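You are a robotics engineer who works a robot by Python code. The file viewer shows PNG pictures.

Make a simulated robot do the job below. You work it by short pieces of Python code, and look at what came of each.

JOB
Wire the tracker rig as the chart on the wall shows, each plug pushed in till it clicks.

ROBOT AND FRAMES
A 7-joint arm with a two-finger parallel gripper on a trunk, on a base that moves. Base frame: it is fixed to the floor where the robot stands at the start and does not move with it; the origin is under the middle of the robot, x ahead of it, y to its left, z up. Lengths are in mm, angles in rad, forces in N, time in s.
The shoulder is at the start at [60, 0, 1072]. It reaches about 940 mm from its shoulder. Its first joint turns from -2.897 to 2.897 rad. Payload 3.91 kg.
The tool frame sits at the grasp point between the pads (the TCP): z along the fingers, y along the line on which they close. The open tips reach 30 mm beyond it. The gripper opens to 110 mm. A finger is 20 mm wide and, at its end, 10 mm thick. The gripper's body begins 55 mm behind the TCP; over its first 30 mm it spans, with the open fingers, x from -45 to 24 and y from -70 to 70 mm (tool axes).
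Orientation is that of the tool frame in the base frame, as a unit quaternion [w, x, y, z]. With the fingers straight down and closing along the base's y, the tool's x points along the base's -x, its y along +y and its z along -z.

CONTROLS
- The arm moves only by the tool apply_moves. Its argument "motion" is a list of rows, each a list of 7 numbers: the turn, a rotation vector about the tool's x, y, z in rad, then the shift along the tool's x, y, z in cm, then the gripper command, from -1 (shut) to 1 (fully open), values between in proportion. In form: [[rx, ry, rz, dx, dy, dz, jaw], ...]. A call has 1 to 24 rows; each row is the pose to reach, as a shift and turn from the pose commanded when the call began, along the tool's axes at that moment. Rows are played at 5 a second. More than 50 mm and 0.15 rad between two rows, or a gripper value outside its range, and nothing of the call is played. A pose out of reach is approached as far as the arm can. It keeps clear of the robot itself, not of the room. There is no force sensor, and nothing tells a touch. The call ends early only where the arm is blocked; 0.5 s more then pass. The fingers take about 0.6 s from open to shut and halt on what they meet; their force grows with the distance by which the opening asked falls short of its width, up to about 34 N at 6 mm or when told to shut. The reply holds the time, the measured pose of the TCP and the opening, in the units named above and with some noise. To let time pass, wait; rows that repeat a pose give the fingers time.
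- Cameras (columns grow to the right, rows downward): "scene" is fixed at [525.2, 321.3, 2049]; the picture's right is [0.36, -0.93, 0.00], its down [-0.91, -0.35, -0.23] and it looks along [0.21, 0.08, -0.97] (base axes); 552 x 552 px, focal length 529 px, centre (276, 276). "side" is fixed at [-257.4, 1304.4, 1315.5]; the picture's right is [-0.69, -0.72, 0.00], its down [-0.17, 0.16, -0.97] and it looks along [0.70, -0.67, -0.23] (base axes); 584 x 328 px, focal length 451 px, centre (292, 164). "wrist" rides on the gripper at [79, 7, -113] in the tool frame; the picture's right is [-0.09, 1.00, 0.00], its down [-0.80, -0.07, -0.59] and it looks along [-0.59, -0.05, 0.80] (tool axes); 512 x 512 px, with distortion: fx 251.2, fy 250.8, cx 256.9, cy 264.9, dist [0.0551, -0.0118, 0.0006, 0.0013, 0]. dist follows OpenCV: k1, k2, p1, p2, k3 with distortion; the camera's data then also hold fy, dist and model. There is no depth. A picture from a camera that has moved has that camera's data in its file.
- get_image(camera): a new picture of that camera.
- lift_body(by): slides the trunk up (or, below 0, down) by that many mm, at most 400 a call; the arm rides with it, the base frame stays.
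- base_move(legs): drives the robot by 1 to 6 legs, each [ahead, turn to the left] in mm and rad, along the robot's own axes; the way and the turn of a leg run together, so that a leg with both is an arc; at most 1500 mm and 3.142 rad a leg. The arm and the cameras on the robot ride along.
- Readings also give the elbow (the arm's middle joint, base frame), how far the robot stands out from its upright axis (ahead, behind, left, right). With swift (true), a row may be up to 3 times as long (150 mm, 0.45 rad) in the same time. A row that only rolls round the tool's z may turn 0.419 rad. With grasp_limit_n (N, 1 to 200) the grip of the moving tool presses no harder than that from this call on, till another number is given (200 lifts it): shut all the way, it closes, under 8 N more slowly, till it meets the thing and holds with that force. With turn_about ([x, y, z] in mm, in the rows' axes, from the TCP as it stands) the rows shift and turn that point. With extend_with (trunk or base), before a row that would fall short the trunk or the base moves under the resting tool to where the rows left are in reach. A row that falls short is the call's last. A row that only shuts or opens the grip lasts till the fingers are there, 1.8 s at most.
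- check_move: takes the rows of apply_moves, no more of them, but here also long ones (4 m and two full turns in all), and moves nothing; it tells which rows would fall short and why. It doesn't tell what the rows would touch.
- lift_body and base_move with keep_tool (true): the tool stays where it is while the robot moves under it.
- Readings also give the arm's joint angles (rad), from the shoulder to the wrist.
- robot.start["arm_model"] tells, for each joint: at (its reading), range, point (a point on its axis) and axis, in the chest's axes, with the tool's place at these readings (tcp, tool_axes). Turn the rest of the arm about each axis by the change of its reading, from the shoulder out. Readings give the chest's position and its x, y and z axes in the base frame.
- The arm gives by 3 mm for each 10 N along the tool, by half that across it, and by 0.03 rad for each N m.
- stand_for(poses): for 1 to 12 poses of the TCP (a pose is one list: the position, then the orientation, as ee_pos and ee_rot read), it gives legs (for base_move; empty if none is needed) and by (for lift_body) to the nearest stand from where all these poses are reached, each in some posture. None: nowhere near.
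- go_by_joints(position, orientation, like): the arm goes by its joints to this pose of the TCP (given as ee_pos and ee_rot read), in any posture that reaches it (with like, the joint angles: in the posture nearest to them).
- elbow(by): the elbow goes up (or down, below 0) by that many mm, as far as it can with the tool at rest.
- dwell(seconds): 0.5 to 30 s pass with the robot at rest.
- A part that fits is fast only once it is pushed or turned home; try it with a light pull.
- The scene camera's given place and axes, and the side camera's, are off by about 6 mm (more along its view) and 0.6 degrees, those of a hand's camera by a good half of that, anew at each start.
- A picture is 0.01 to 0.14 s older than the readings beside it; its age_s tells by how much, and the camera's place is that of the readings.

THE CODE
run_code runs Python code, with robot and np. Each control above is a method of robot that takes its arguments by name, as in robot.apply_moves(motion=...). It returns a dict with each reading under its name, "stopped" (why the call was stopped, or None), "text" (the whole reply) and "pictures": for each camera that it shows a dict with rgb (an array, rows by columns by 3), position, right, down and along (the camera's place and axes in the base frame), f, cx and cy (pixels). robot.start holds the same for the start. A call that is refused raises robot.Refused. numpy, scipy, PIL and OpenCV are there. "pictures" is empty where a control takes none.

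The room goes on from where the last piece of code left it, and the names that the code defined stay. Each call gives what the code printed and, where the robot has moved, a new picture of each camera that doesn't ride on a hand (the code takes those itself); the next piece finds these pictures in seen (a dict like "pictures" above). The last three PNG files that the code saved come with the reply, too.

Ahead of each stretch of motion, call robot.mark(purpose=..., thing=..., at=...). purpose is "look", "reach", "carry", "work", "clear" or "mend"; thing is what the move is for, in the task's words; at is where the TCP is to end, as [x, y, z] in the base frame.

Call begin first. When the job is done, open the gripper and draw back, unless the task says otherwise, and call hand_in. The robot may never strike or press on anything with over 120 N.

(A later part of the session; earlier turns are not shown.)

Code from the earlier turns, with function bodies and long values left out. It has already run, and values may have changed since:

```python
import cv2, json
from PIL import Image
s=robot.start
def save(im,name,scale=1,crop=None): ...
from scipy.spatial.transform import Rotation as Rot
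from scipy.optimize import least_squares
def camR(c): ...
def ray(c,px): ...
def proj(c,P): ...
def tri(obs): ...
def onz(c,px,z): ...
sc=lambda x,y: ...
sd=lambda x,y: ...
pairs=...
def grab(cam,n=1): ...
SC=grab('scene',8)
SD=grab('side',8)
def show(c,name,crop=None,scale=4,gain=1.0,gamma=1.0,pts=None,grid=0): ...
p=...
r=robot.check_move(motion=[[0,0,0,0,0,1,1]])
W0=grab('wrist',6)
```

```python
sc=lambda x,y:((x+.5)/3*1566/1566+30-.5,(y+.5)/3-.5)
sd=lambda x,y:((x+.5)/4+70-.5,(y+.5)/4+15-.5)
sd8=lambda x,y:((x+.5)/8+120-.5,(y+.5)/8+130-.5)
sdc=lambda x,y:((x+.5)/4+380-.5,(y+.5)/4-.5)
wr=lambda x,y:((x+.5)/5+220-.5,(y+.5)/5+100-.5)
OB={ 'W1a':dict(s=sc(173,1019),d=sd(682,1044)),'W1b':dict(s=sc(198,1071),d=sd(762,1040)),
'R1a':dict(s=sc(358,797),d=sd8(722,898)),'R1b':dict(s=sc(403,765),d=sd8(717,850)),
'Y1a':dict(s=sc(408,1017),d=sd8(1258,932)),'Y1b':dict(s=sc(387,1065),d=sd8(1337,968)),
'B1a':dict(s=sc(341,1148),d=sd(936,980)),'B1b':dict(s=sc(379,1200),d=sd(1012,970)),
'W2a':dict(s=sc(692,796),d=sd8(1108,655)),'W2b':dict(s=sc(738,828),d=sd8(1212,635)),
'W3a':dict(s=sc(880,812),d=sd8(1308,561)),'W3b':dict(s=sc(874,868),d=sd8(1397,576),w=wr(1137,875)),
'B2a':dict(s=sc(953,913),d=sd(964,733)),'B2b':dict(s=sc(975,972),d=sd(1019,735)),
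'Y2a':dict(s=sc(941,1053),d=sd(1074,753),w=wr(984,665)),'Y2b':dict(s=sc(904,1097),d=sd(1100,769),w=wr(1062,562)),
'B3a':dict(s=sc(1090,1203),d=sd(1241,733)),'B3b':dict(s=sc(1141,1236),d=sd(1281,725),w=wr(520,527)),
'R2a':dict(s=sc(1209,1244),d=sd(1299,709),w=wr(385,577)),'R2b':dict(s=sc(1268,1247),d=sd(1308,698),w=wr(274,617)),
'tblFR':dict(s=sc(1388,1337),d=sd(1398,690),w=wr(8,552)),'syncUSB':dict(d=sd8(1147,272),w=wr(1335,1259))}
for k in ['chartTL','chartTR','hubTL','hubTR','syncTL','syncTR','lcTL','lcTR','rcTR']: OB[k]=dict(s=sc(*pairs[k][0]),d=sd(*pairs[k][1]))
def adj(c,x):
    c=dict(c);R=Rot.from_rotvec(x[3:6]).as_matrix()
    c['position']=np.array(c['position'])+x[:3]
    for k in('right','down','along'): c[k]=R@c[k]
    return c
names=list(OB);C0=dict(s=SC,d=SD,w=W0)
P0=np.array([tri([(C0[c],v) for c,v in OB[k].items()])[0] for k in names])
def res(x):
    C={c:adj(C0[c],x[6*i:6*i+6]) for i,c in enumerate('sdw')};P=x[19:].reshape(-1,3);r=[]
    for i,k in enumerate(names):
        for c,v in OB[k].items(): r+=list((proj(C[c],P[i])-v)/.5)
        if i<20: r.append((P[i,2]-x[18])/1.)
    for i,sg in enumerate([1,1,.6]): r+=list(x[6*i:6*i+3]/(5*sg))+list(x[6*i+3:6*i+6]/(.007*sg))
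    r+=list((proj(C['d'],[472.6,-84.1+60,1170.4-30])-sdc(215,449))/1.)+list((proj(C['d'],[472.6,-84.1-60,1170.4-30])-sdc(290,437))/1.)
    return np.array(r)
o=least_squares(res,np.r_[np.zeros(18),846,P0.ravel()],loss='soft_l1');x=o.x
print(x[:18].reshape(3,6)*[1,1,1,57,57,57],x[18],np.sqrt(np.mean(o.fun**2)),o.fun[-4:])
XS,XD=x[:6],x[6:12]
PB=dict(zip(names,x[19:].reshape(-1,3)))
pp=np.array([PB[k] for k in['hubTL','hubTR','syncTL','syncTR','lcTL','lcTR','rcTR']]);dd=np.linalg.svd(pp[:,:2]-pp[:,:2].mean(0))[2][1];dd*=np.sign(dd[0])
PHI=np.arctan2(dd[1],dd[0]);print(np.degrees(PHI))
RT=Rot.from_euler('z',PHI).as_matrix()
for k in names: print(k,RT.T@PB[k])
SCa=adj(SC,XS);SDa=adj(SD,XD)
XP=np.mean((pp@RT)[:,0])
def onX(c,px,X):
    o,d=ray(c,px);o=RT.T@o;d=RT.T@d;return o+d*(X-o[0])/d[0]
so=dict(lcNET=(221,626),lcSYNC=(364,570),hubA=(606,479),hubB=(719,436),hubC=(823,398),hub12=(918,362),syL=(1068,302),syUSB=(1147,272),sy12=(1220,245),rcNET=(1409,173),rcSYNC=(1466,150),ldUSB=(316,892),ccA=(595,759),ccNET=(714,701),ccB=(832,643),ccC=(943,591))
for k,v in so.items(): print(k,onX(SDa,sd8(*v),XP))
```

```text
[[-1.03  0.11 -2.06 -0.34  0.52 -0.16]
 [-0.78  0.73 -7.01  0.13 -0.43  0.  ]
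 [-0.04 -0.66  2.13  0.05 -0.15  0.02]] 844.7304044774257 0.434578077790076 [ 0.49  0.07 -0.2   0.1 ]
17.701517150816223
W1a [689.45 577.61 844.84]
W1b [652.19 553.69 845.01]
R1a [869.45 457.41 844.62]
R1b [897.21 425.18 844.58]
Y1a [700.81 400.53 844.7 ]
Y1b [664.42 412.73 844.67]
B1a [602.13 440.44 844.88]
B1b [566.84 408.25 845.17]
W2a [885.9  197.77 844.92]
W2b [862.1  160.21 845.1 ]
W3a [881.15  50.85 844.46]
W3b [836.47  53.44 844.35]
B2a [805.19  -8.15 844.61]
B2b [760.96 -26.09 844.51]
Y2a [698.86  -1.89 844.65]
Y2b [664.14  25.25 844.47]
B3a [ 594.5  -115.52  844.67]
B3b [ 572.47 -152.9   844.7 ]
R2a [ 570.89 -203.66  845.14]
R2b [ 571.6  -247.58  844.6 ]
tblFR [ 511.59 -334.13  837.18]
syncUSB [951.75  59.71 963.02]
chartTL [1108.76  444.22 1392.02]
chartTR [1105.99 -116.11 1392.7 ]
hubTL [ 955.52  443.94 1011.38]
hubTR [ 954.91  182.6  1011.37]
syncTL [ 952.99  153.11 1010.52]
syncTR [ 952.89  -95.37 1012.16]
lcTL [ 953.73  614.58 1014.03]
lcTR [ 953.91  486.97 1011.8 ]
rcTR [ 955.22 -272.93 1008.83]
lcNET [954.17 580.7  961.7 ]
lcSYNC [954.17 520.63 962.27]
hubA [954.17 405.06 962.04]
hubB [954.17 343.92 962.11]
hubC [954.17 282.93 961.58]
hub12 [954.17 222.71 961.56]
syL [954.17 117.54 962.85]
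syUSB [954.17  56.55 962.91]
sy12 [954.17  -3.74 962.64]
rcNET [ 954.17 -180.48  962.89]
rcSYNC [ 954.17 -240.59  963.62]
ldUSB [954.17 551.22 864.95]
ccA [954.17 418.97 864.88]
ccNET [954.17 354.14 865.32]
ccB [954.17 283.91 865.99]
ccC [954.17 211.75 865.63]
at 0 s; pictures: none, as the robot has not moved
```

```python
AM=s['arm_model'];q0=np.array(AM['at']);QR=np.array(AM['range']);JP=np.array(AM['point']);JA=np.array(AM['axis']);JA/=np.linalg.norm(JA,axis=1)[:,None]
def fk(q):
    R=np.eye(3);t=np.zeros(3);pts=[];ax=[]
    for i in range(7):
        pts.append(R@JP[i]+t);ax.append(R@JA[i])
        Ri=Rot.from_rotvec(JA[i]*(q[i]-q0[i])).as_matrix()
        t=t+R@(JP[i]-Ri@JP[i]);R=R@Ri
    return R@np.array(AM['tcp'])+t,R@np.array(AM['tool_axes']).T,np.array(pts),np.array(ax)
def Rtool(psi,th=30,roll=0):
    p,t=np.radians([psi,th])
    z=np.array([np.sin(t)*np.cos(p),np.sin(t)*np.sin(p),-np.cos(t)]);x=np.array([-np.cos(t)*np.cos(p),-np.cos(t)*np.sin(p),-np.sin(t)])
    R=np.array([x,np.cross(z,x),z]).T
    return Rot.from_rotvec(np.radians(roll)*np.array([np.cos(p),np.sin(p),0])).as_matrix()@R
def ik(P,R,q,it=60):
    q=q.copy()
    for _ in range(it):
        p,r,pts,ax=fk(q);e=np.r_[(P-p)/300,Rot.from_matrix(R@r.T).as_rotvec()]
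        J=np.vstack([np.cross(ax,p-pts).T/300,ax.T]);Ji=J.T@np.linalg.inv(J@J.T+1e-4*np.eye(6))
        g=np.zeros(7);g[2]=-q[2]*.3
        dq=Ji@e+(np.eye(7)-Ji@J)@g;dq*=min(1,.3/np.abs(dq).max());q=q+dq
    return q,np.linalg.norm(e)
yaw=dict(W1=123,R1=40,Y1=71,B1=130,W2=-34,W3=87,B2=-80,Y2=-128,B3=148,R2=-180)
SOY=dict(lcNET=581,lcSYNC=521,hubA=405,hubB=344,hubC=283,hub12=223,syL=117.5,syUSB=57,sy12=-3.5,syR=-63,rcNET=-180,rcSYNC=-240,ldUSB=551,ccA=419,ccNET=354,ccB=284,ccC=212,pwA=70,pwB=-10,rdUSB=-205)
LOW=['ldUSB','ccA','ccNET','ccB','ccC','pwA','pwB','rdUSB']
st=np.array([225,170,1071])
for k in names[:20]:
    R=Rtool(yaw[k[:2]]);P=RT.T@PB[k]-R[:,2]*26-st
    qi=q0.copy();az=np.arctan2(P[1],P[0]-60);qi[0]=-az;qi[2]=0;qi[6]=0
    q,_=ik(P,Rtool(np.degrees(az),0),qi)
    d=(yaw[k[:2]]-np.degrees(az)+180)%360-180
    for f in(.33,.66,1): q,e=ik(P,Rtool(np.degrees(az)+d*f,30*f),q,20)
    print(k,round(d),q,round(e,4),'LIM' if (q<QR[:,0]).any() or (q>QR[:,1]).any() else '')
for k in['lcNET','hubC','rcSYNC','ldUSB','ccC','rdUSB']:
    R=Rtool(0);P=np.array([945,SOY[k],865 if k in LOW else 962])-R[:,2]*26-st
    q,e=ik(P,R,q0);print(k,q,round(e,4))
# gripper body from wrist picture
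RW=Rot.from_quat([0,1,0,0]).as_matrix()
for px in[(86,313),(425,293),(62,331),(76,311),(438,291),(457,312),(50,367),(461,347)]:
    o_,d_=ray(W0,px);o_=RW.T@(o_-[472.6,-84.1,1168.4]);d_=RW.T@d_
    print(px,o_+d_*(-55-o_[2])/d_[2],o_+d_*(24-o_[0])/d_[0])
for px in[(344,214),(341,240),(358,214),(386,236),(374,234),(167,229),(176,253),(154,230)]:
    o_,d_=ray(W0,px);o_=RW.T@(o_-[472.6,-84.1,1168.4]);d_=RW.T@d_
    print(px,o_+d_*(30-o_[2])/d_[2],o_+d_*(10-o_[0])/d_[0])
for z in(250,300,350): print([onz(SCa,px,z) for px in[(275,481),(398,540)]])
print(onz(SDa,sdc(443,897),912),onz(SDa,sdc(620,795),912))
```

```text
W1a 79 [-0.55  0.85  0.05  1.61  0.7   0.81 -2.09] 0.0 
W1b 78 [-0.54  0.78  0.07  1.78  0.76  0.73 -2.17] 0.0001 
R1a 14 [-0.28  0.82  0.18  1.69  0.23  0.14 -0.56] 0.0 
R1b 18 [-0.2   0.85  0.19  1.64  0.32  0.19 -0.71] 0.0 
Y1a 43 [ 0.26  0.73  0.68  2.2   0.15  0.04 -1.18] 0.0 
Y1b 39 [ 0.21  0.69  0.68  2.3  -0.23 -0.05 -0.73] 0.0 
B1a 91 [-0.35  0.65  0.1   2.09  0.74  0.69 -2.48] 0.0001 
B1b 92 [-0.22  0.6   0.21  2.24  0.72  0.6  -2.53] 0.0004 
W2a -37 [-0.41  0.79 -0.3   1.8  -0.68  0.26  1.45] 0.0001 
W2b -34 [-0.44  0.77 -0.42  1.91 -0.51  0.15  1.28] 0.0 
W3a 100 [ 0.39  1.01  0.02  1.26  0.53  1.12 -2.19] 0.0 
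W3b 100 [ 0.42  0.92  0.03  1.47  0.55  1.03 -2.28] 0.0 
B2a -62 [ 0.03  0.76 -0.13  1.83 -0.85  0.56  2.01] 0.0002 
B2b -59 [-0.01  0.71 -0.23  1.98 -0.9   0.45  2.06] 0.0004 
Y2a -107 [ 0.13  0.73 -0.04  1.88 -0.57  0.88  2.51] 0.0 
Y2b -109 [ 0.08  0.68 -0.05  2.02 -0.58  0.82  2.59] 0.0 
B3a -170 [ 0.69  0.81 -0.02  1.71 -0.07  1.14  3.04] 0.0 LIM
B3b -164 [ 0.77  0.82 -0.02  1.68 -0.11  1.16  2.98] 0.0 
R2a -129 [ 0.73  0.83 -0.02  1.66 -0.38  1.08  2.64] 0.0 
R2b -126 [ 0.79  0.89 -0.02  1.53 -0.39  1.14  2.58] 0.0 
lcNET [-0.65  1.    0.    0.92 -0.42  0.84  0.87] 0.0
hubC [-0.2   0.65  0.    1.6  -0.27  0.39  0.43] 0.0
rcSYNC [ 0.65  1.    0.    0.92  0.42  0.84 -0.87] 0.0
ldUSB [-0.61  1.06 -0.    1.08 -0.52  0.62  0.98] 0.0
ccC [-0.08  0.79 -0.01  1.67 -0.2   0.16  0.27] 0.0
rdUSB [ 0.6   1.05  0.    1.11  0.52  0.61 -0.98] 0.0
(86, 313) [ 22.16 -53.72 -55.  ] [ 24.   -51.77 -56.86]
(425, 293) [ 21.75  53.68 -55.  ] [ 24.    51.87 -57.26]
(62, 331) [ 14.38 -65.85 -55.  ] [ 24.   -55.04 -63.57]
(76, 311) [ 23.38 -56.37 -55.  ] [ 24.   -55.66 -55.64]
(438, 291) [ 22.3   57.19 -55.  ] [ 24.    55.7  -56.72]
(457, 312) [ 12.5  65.9 -55. ] [ 24.    55.84 -64.95]
(50, 367) [ -5.75 -81.54 -55.  ] [ 24.   -50.54 -75.24]
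(461, 347) [ -6.36  73.78 -55.  ] [ 24.    50.27 -75.51]
(344, 214) [ 8.18 54.41 30.  ] [10.   53.2  26.35]
(341, 240) [-10.32  54.71  30.  ] [10.   43.98 -2.35]
(358, 214) [ 7.38 62.79 30.  ] [10.   60.78 24.81]
(386, 236) [-9.89 82.77 30.  ] [10.   65.98 -1.81]
(374, 234) [-7.69 74.98 30.  ] [10.   61.25  0.99]
(167, 229) [  7.5  -56.48  30.  ] [ 10.   -54.26  25.03]
(176, 253) [-10.99 -55.94  30.  ] [ 10.   -41.27  -3.17]
(154, 230) [  7.46 -64.86  30.  ] [ 10.   -62.32  24.97]
[array([265.8 , 221.05, 250.  ]), array([ 241.36, -201.7 ,  250.  ])]
[array([272.99, 223.84, 300.  ]), array([ 249.23, -187.14,  300.  ])]
[array([280.18, 226.63, 350.  ]), array([ 257.1 , -172.59,  350.  ])]
[160.22 234.81 912.  ] [158.29 -60.75 912.  ]
at 0 s; pictures: none, as the robot has not moved
```

```python
def legs_end(legs):
    x=y=h=0
    for L,a in legs:
        ch=L if abs(a)<1e-9 else 2*L/a*np.sin(a/2)
        x+=ch*np.cos(h+a/2);y+=ch*np.sin(h+a/2);h+=a
    return np.array([x,y,h])
tg=RT@np.array([225,170,0])
o=least_squares(lambda v:legs_end([[40,v[0]],[v[1],0],[40,PHI-v[0]]])[:2]-tg[:2],[1,200]).x
legs=[[40,float(o[0])],[float(o[1]),0],[40,float(PHI-o[0])]];print(legs)
robot.mark(purpose='reach',thing='the cables and the tracker rig',at=[float(v) for v in RT@np.array([697,86,1170])])
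r=robot.base_move(legs=legs);print(r['text'])
W1=grab('wrist',4);print(W1['position'],RT.T@W1['position'])
show(W1,'a.png',(0,0,512,340),3)
```

```text
[[40, 1.0774733284160694], [211.0491252367747, 0], [40, -0.7685235715360806]]
t: 6.6
ee_pos: [640.9, 289.0, 1169.7]
ee_rot: [0.0, -0.146, 0.989, 0.0]
gripper_width: 110.1
joint angles: [0.304, 0.103, 0.113, 1.78, -0.012, 1.258, -0.188]
elbow: [298.0, 254.6, 1447.1]
trunk travel left (down, up): [-517.0, 93.0]
robot x, y, heading: [166.1, 235.1, 0.294]
stands out: [519.0, 259.0, 261.0, 258.0]
chest position: [164.8, 232.1, 1071.4]
chest axes: [[0.9572, 0.2893, -0.0001], [-0.2893, 0.9572, 0.0], [0.0001, 0.0001, 1.0]]
[ 564.3  273.8 1281.7] [ 620.83   89.26 1281.7 ]
at 7 s; pictures: scene, side, a.png
```

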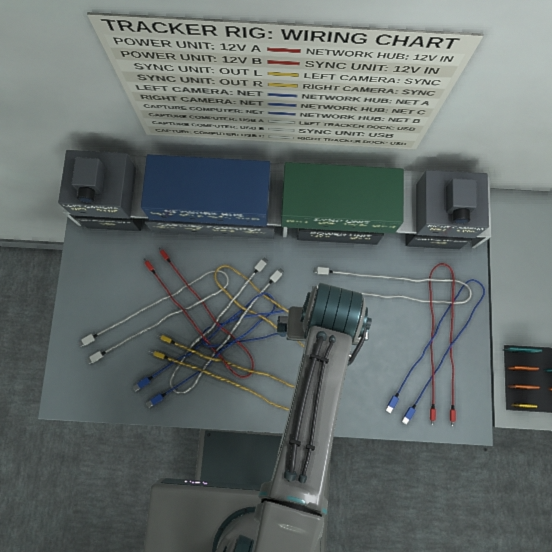

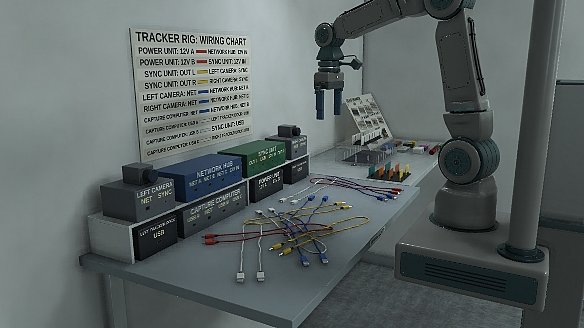

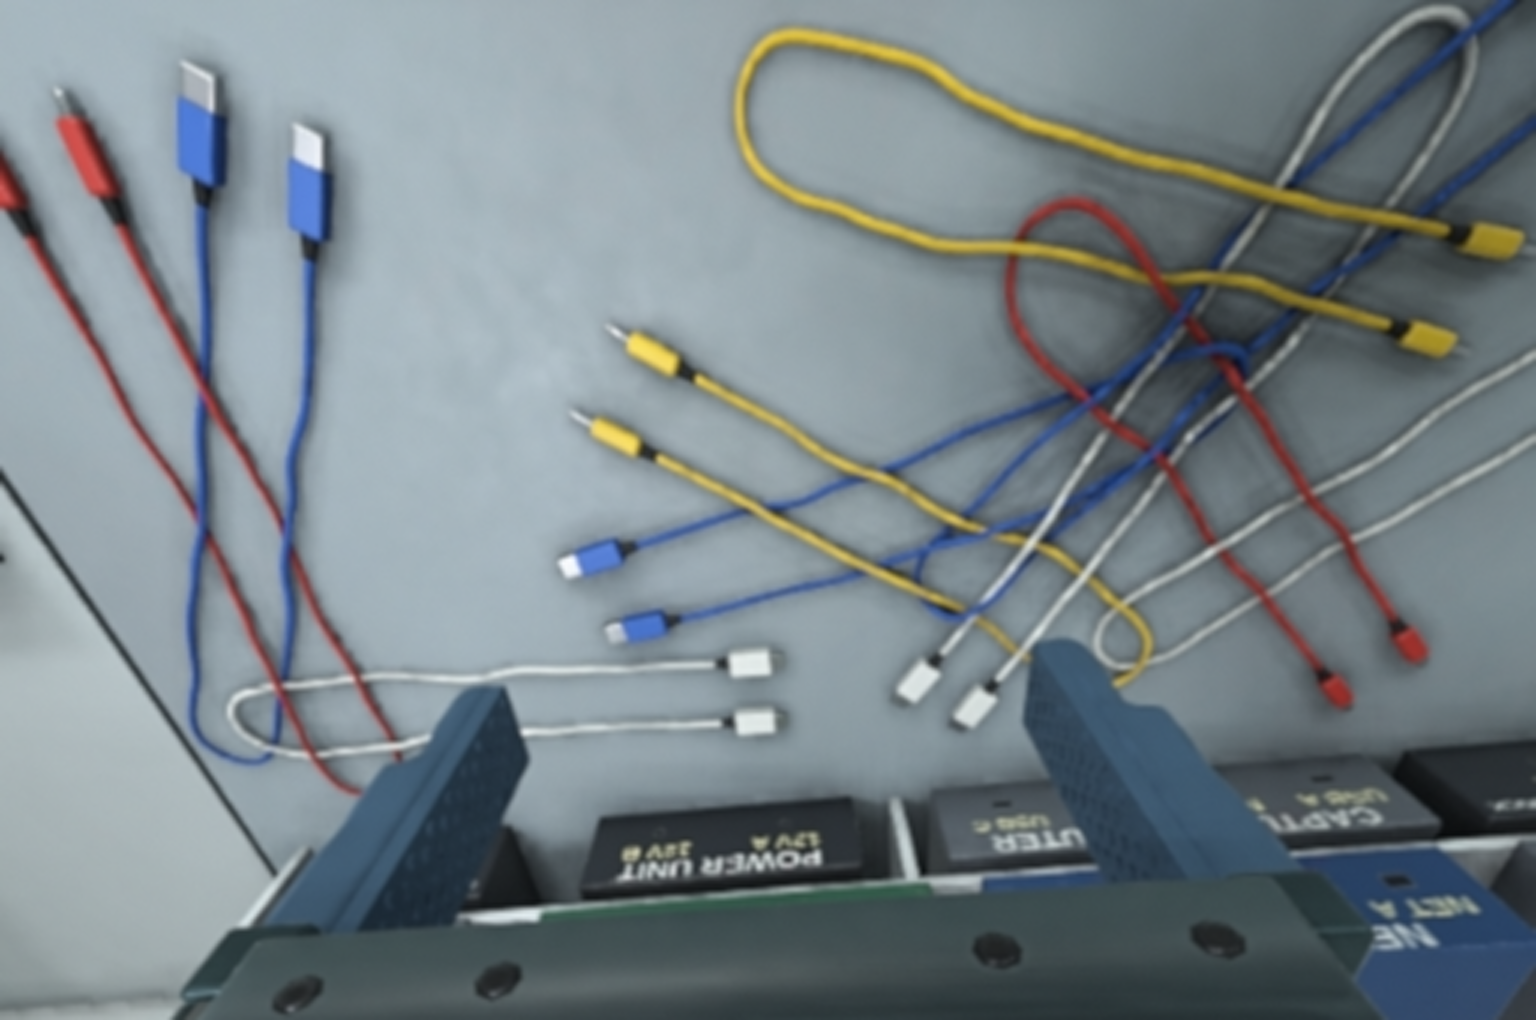

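```python
def toT(c):
    c=dict(c)
    for k in('position','right','down','along'): c[k]=RT.T@np.array(c[k],float)
    U,_,V=np.linalg.svd(camR(c));R=U@V
    c['right'],c['down'],c['along']=R.T
    return c
def qR(q): return Rot.from_quat([q[1],q[2],q[3],q[0]]).as_matrix()
for rr,c in((s,W0),(r,W1)):
    R=qR(rr['ee_rot']);print(R.T@(c['position']-rr['ee_pos']),(R.T@camR(c)).T.ravel()*100)
SCt,SDt,W1t,W0t=toT(SCa),toT(SDa),toT(W1),toT(W0)
w3=lambda x,y:((x+.5)/3-.5,(y+.5)/3-.5)
for k,v in dict(ccC=(1003,804),ccA=(1323,778),hubA=(1398,881)).items(): print(k,*tri([(W1t,w3(*v)),(SDt,sd8(*so[k]))]))
for k,v in dict(W3a=(754,721),W3b=(749,663),W2a=(974,705),W2b=(917,681),Y2a=(616,437),Y2b=(653,354),B3a=(308,205),B3b=(201,144),R2a=(88,158)).items(): print(k,*tri([(W1t,w3(*v)),(SCt,OB[k]['s'])]),onz(W1t,w3(*v),845))
show(W1,'a.png',(0,10,130,100),10,grid=10)
show(W1,'b.png',(180,190,350,300),9,gain=1.2,gamma=.7,grid=10)
```

```text
[  79.71    7.46 -110.84] [ -8.87  99.61   0.02 -79.99  -7.11 -59.6  -59.37  -5.3   80.29]
[  77.72    7.58 -112.  ] [ -8.85  99.61   0.09 -80.06  -7.05 -59.51 -59.26  -5.35  80.36]
ccC [951.35 214.51 866.24] [0.9, 0.9]
ccA [952.24 420.   864.69] [1.2, 1.2]
hubA [952.98 405.42 961.36] [1.2, 1.2]
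W3a [883.07  49.78 838.08] [0.6, 0.6] [878.98  49.81 845.  ]
W3b [837.31  52.56 842.55] [1.1, 1.1] [836.11  51.7  845.  ]
W2a [888.12 197.98 834.78] [0.2, 0.2] [882.1  195.35 845.  ]
W2b [864.21 159.87 837.25] [0.7, 0.7] [860.28 158.02 845.  ]
Y2a [697.92  -1.38 849.9 ] [0.3, 0.3] [699.    -2.17 845.  ]
Y2b [664.05  24.58 844.79] [0.3, 0.3] [664.24  24.82 845.  ]
B3a [ 594.83 -114.62  848.79] [0.1, 0.1] [ 594.73 -116.44  845.  ]
B3b [ 572.28 -153.43  842.45] [1.0, 1.0] [ 571.65 -151.71  845.  ]
R2a [ 570.97 -204.04  841.79] [0.6, 0.6] [ 571.89 -202.05  845.  ]
at 7 s; pictures: a.png, b.png
```

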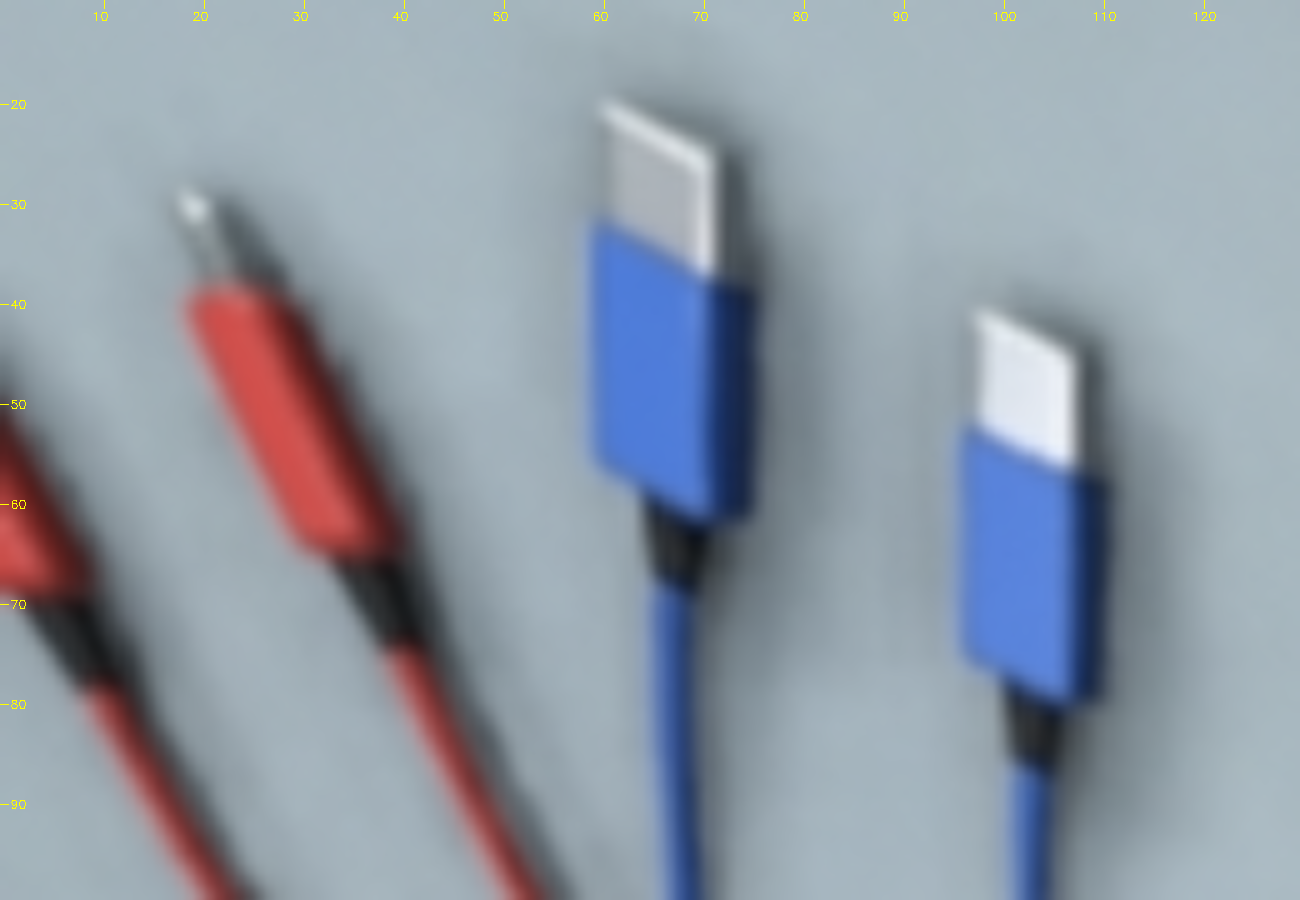

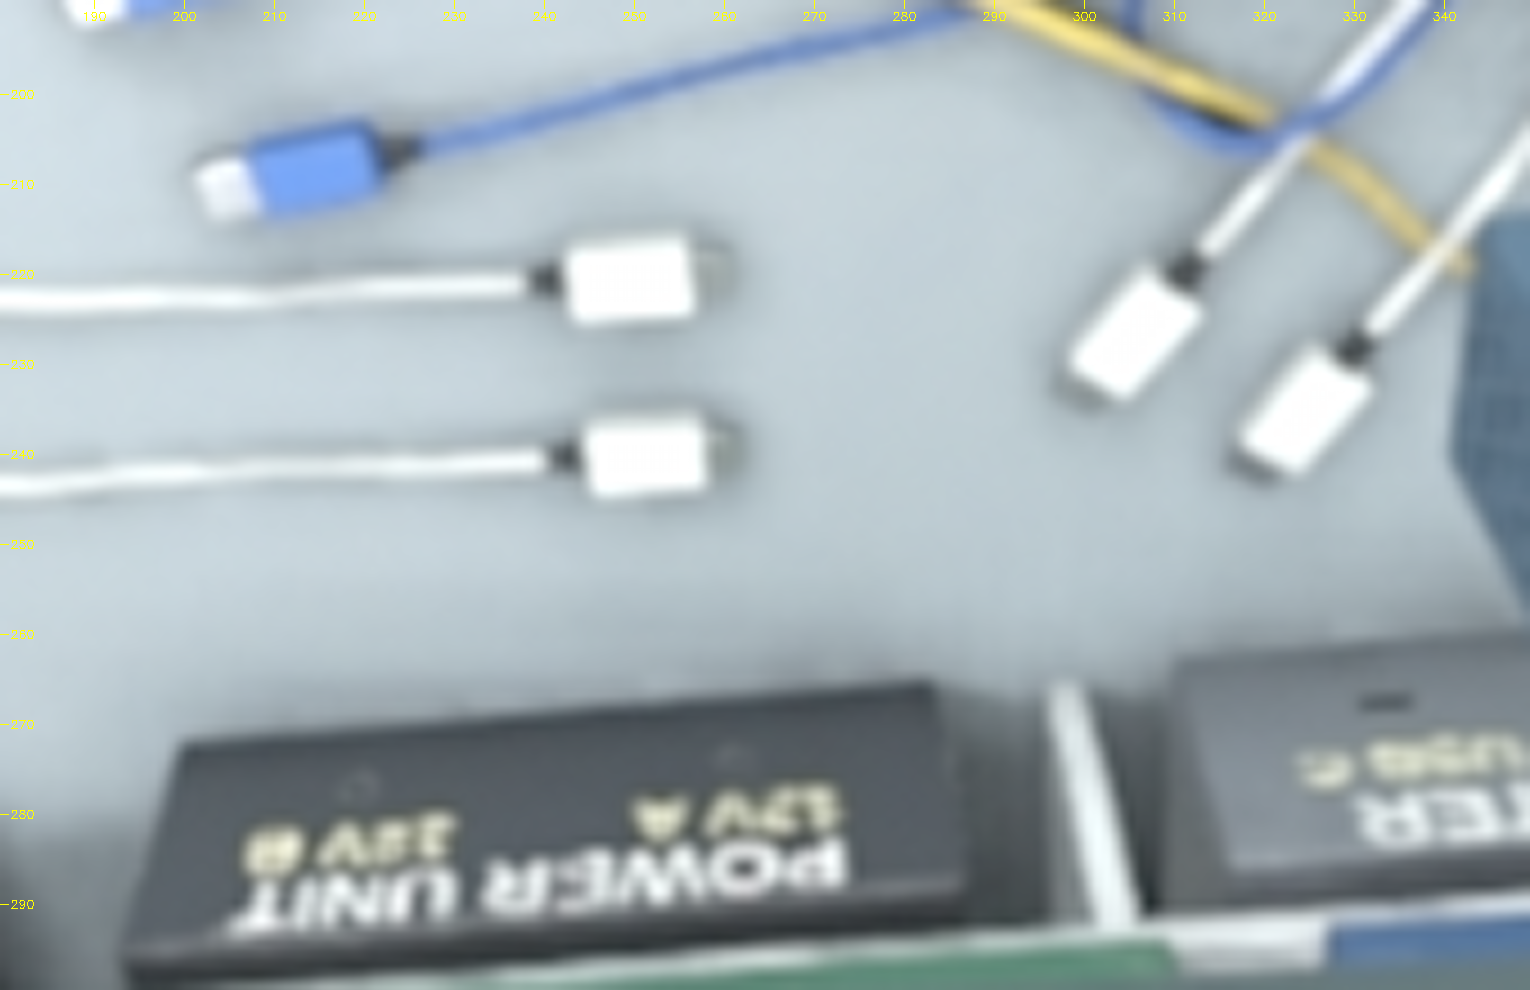

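```python
from scipy.interpolate import BSpline
LOG=[];IMS={}
MP=np.array([79.,7.3,-112.6]);MR=(qR(s['ee_rot']).T@camR(W0)+qR(r['ee_rot']).T@camR(W1))/2
U_,_,V_=np.linalg.svd(MR);MR=U_@V_
def toolpose(c):
    R=camR(c)@MR.T;return c['position']-R@MP,R
def angles(R):
    y=R[:,1];x=R[:,0];z=R[:,2]
    a=z*.5-x*np.sqrt(.75)
    o=least_squares(lambda v:Rot.from_matrix(Rtool(*v).T@R).as_rotvec(),[np.degrees(np.arctan2(a[1],a[0])),30,0]).x
    return o
def wpose(c):
    p,R=toolpose(c);return np.r_[p,angles(R)]
def wgrab(name=None,n=4):
    c=toT(grab('wrist',n));c['pose']=wpose(c);c['tp'],c['tR']=toolpose(c)
    c['w']=STATE.get('w')
    if name: IMS[name]=c
    return c
STATE=dict(jaw=1.,w=110.)
def J(w): return float(np.clip(w/55-1,-1,1))
def plan(start,wps,v=40,w=.13,ease=True,jaw0=None):
    P=[np.r_[start[:6],STATE['jaw'] if jaw0 is None else jaw0]]
    for q in wps:
        q=np.array(q,float)
        if len(q)==5:q=np.r_[q,0]
        if len(q)==6:q=np.r_[q,P[-1][6]]
        P.append(q)
    P=np.array(P);n=len(P);k=min(2,n-1)
    kn=np.r_[[0]*k,np.linspace(0,1,n-k+1),[1]*k]
    u=np.linspace(0,1,400);Q=BSpline(kn,P,k)(u)
    Rs=Rot.from_matrix([Rtool(*q[3:6]) for q in Q])
    c=np.maximum(np.linalg.norm(np.diff(Q[:,:3],axis=0),axis=1)/v,(Rs[:-1].inv()*Rs[1:]).magnitude()/w)+1e-9
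    c=np.r_[0,np.cumsum(c)]
    N=max(1,int(np.ceil(c[-1]+(1.5 if ease and c[-1]>1 else 0))))
    st=np.ones(N)
    if ease and N>=4: st[0]=.55;st[-1]=.3;st[-2]=.7
    elif ease and N>=2: st[-1]=.55
    t=np.cumsum(st)/st.sum()*c[-1]
    return np.array([np.interp(t,c,Q[:,i]) for i in range(7)]).T
def rows(start,Q):
    R0=Rtool(*start[3:6]);out=[]
    for q in Q:
        out.append([float(x) for x in np.r_[Rot.from_matrix(R0.T@Rtool(*q[3:6])).as_rotvec(),R0.T@(q[:3]-start[:3])/10,np.clip(q[6],-1,1)]])
    return out
def play(start,Q,quiet=False,**kw):
    global LAST,CMD
    Q=np.array(Q);nch=int(np.ceil(len(Q)/24))
    for ch in np.array_split(Q,nch):
        LAST=robot.apply_moves(motion=rows(start,ch),**kw);start=ch[-1,:6];CMD=start.copy();STATE['jaw']=ch[-1,6]
        STATE['w']=LAST['gripper_width']
        if LAST['stopped']: print('STOPPED',LAST['stopped'],LAST['text']);break
    c=wgrab(n=1);LOG.append((LAST['ee_pos'],LAST['ee_rot'],c['position'],camR(c),CMD.copy()))
    m=c['pose'].copy();m[3]=CMD[3]+(m[3]-CMD[3]+180)%360-180;STATE['m']=m
    if not quiet: print('t',LAST['t'],'n',len(Q),'cmd',CMD,'err',m-CMD,'w',LAST['gripper_width'],'q',np.array(LAST['joint angles']),'trunk',LAST['trunk travel left (down, up)'][1])
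    return LAST
def chk(start,Q):
    Q=np.array(Q);Q=Q[np.unique(np.linspace(0,len(Q)-1,min(24,len(Q))).round().astype(int))]
    return robot.check_move(motion=rows(start,Q))['text']
def mark(purpose,thing,P): robot.mark(purpose=purpose,thing=thing,at=[float(v) for v in RT@np.array(P[:3],float)])
def rect(c,O,ex,ey,w,h,sc=4):
    gx,gy=np.meshgrid(np.arange(int(w*sc))/sc,np.arange(int(h*sc))/sc)
    px=proj(c,np.array(O,float)+gx[...,None]*np.array(ex,float)+gy[...,None]*np.array(ey,float)).astype(np.float32)
    return cv2.remap(c['f32'],px[...,0],px[...,1],cv2.INTER_CUBIC)
a=[rect(c,[1107,450,1400],[0,-1,0],[0,0,-1],575,390,2) for c in(SCt,SDt)]
show(np.vstack(a),'a.png',scale=1)
W1t['pose']=wpose(W1t);W1t['tp'],W1t['tR']=toolpose(W1t);W1t['w']=110;IMS['W1']=W1t
W0t['pose']=wpose(W0t);W0t['tp'],W0t['tR']=toolpose(W0t);W0t['w']=110;IMS['W0']=W0t
st0=W1t['pose'];print(st0)
Q=plan(st0,[[790,160,1035,-12,28,0,J(36)]]);print(chk(st0,np.vstack([Q,[[873,206,915,-34,30,0,0],[873,206,871,-34,30,0,0],[900,284,891,0,30,0,0]]])))
mark('reach','white cable plug',[873,206,871])
play(st0,Q)
c=wgrab('m1');show(c,'b.png',(0,0,512,340),3,gain=1.1)
```

```text
[ 699.64   80.68 1169.05   -0.9    -0.04   -0.02]
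every row is in reach
t 8.4 n 7 cmd [ 790.  160. 1035.  -12.   28.    0.] err [ 0.77 -0.16  0.03 -0.15 -0.21 -0.05] w 36.1 q [-0.01  0.25  0.04  2.09 -0.35  0.35  0.54] trunk 93.0
at 8 s; pictures: scene, side, a.png, b.png
```

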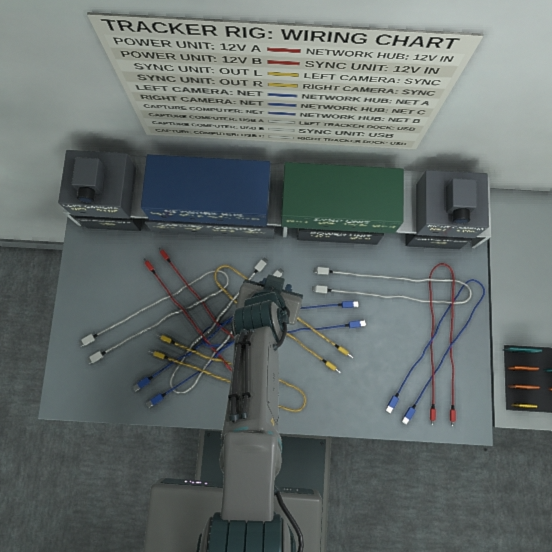

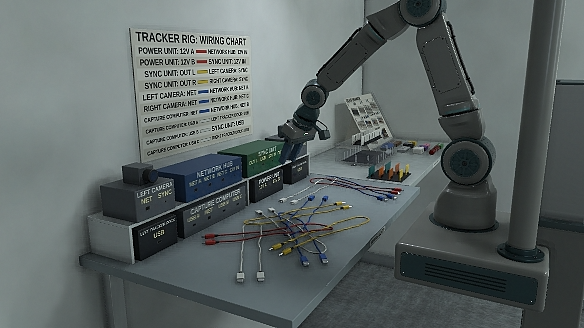

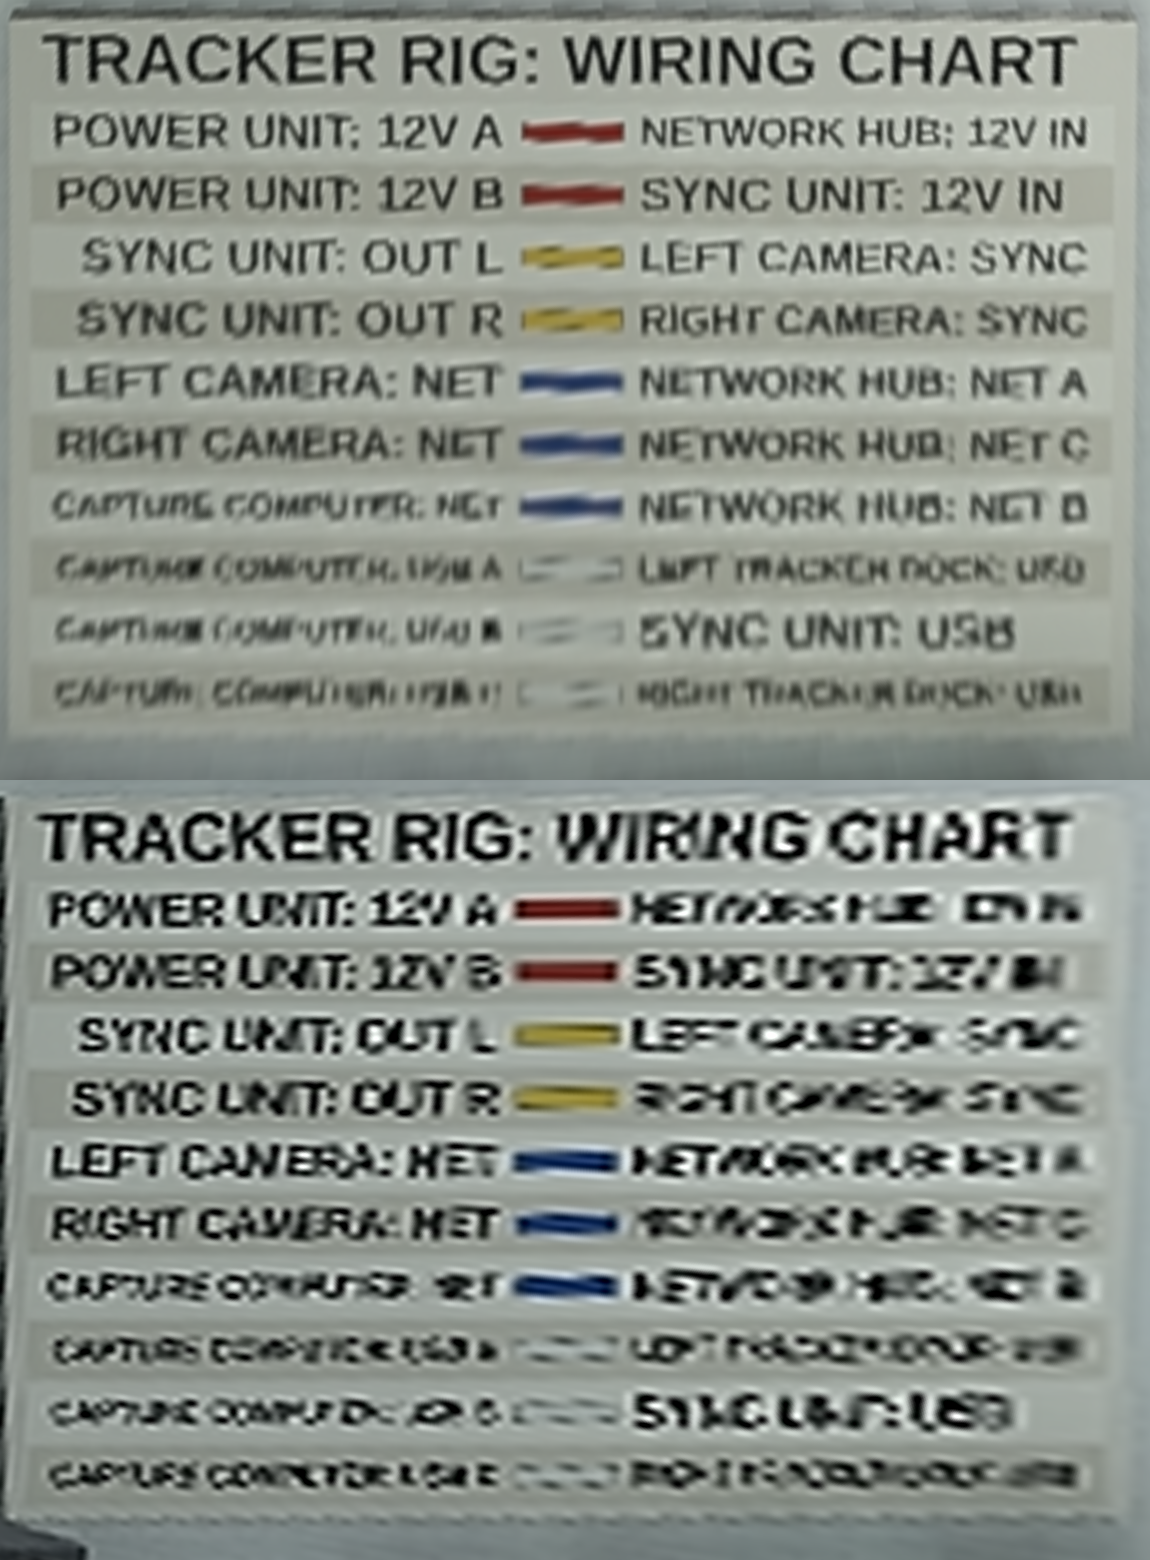

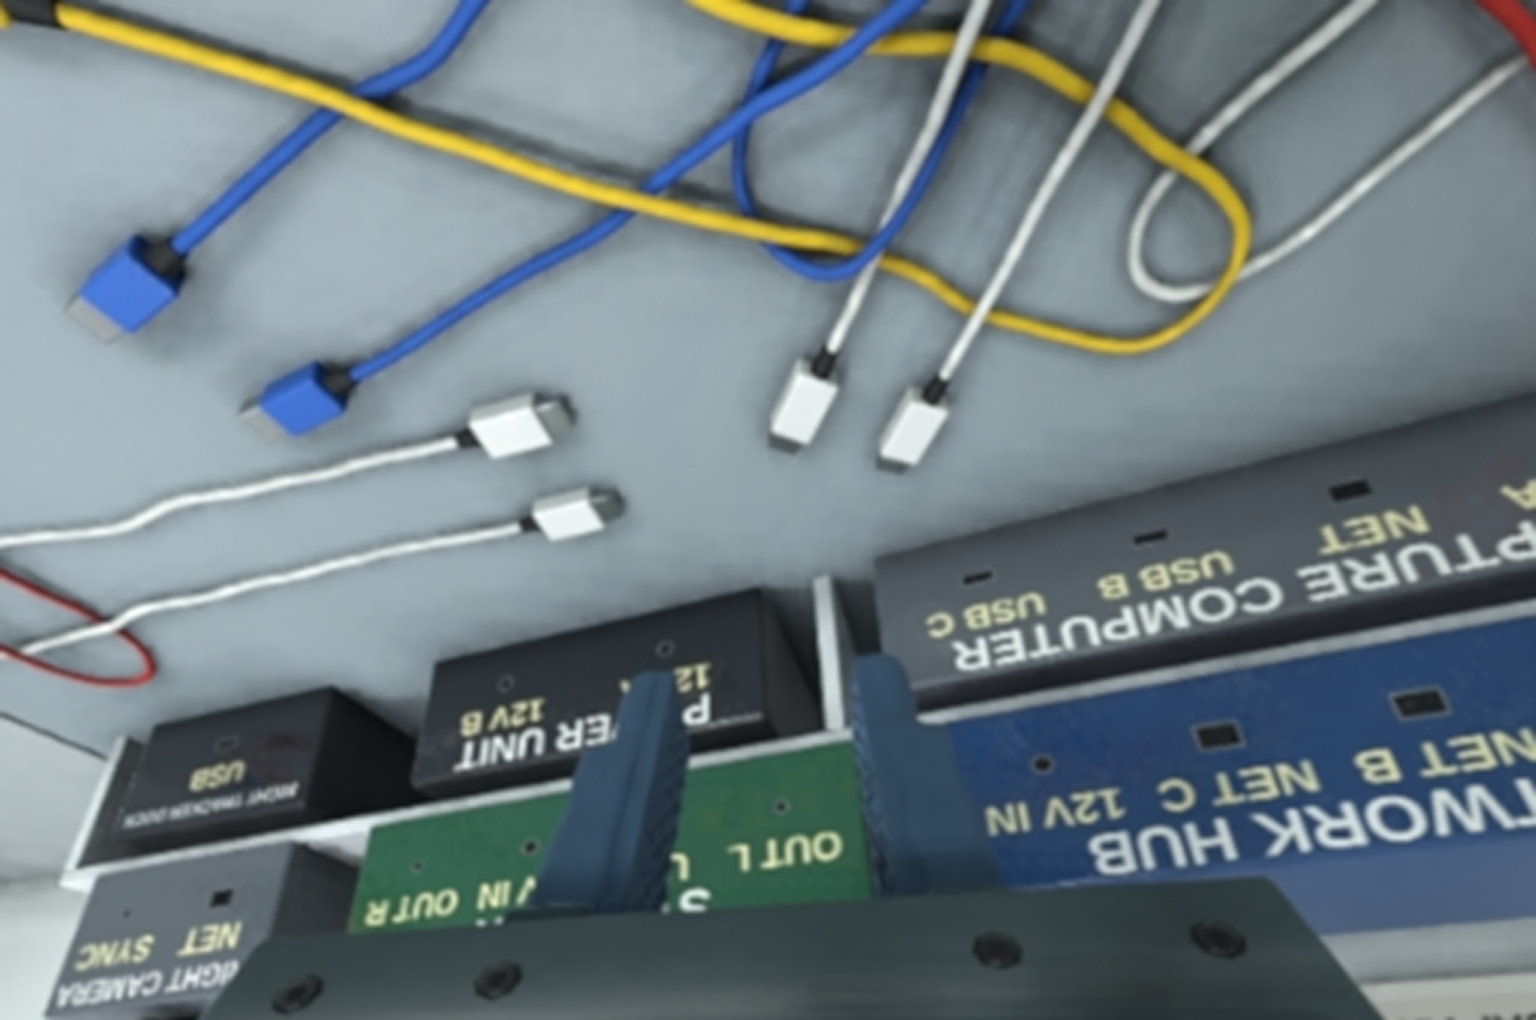

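```python
print(tri([(IMS['m1'],w3(912,428)),(W1t,w3(974,705)),(SDt,sd8(1108,655))]))
play(STATE['m'],plan(STATE['m'],[[850,200,975,-27,30,0],[871,206,915,-34,30,0]]))
c=wgrab('p1');show(c,'a.png',(0,0,512,340),3,gain=1.1)
show(c,'b.png',(190,130,320,260),10,grid=10)
```

```text
(array([885.42, 196.19, 844.21]), [0.7, 2.5, 2.0])
t 10.0 n 6 cmd [871. 206. 915. -34.  30.   0.] err [ 1.15  0.82 -0.07  0.06 -0.01  0.31] w 36.1 q [-0.47  0.7  -0.36  1.83 -0.49  0.31  1.26] trunk 93.0
at 10 s; pictures: scene, side, a.png, b.png
```

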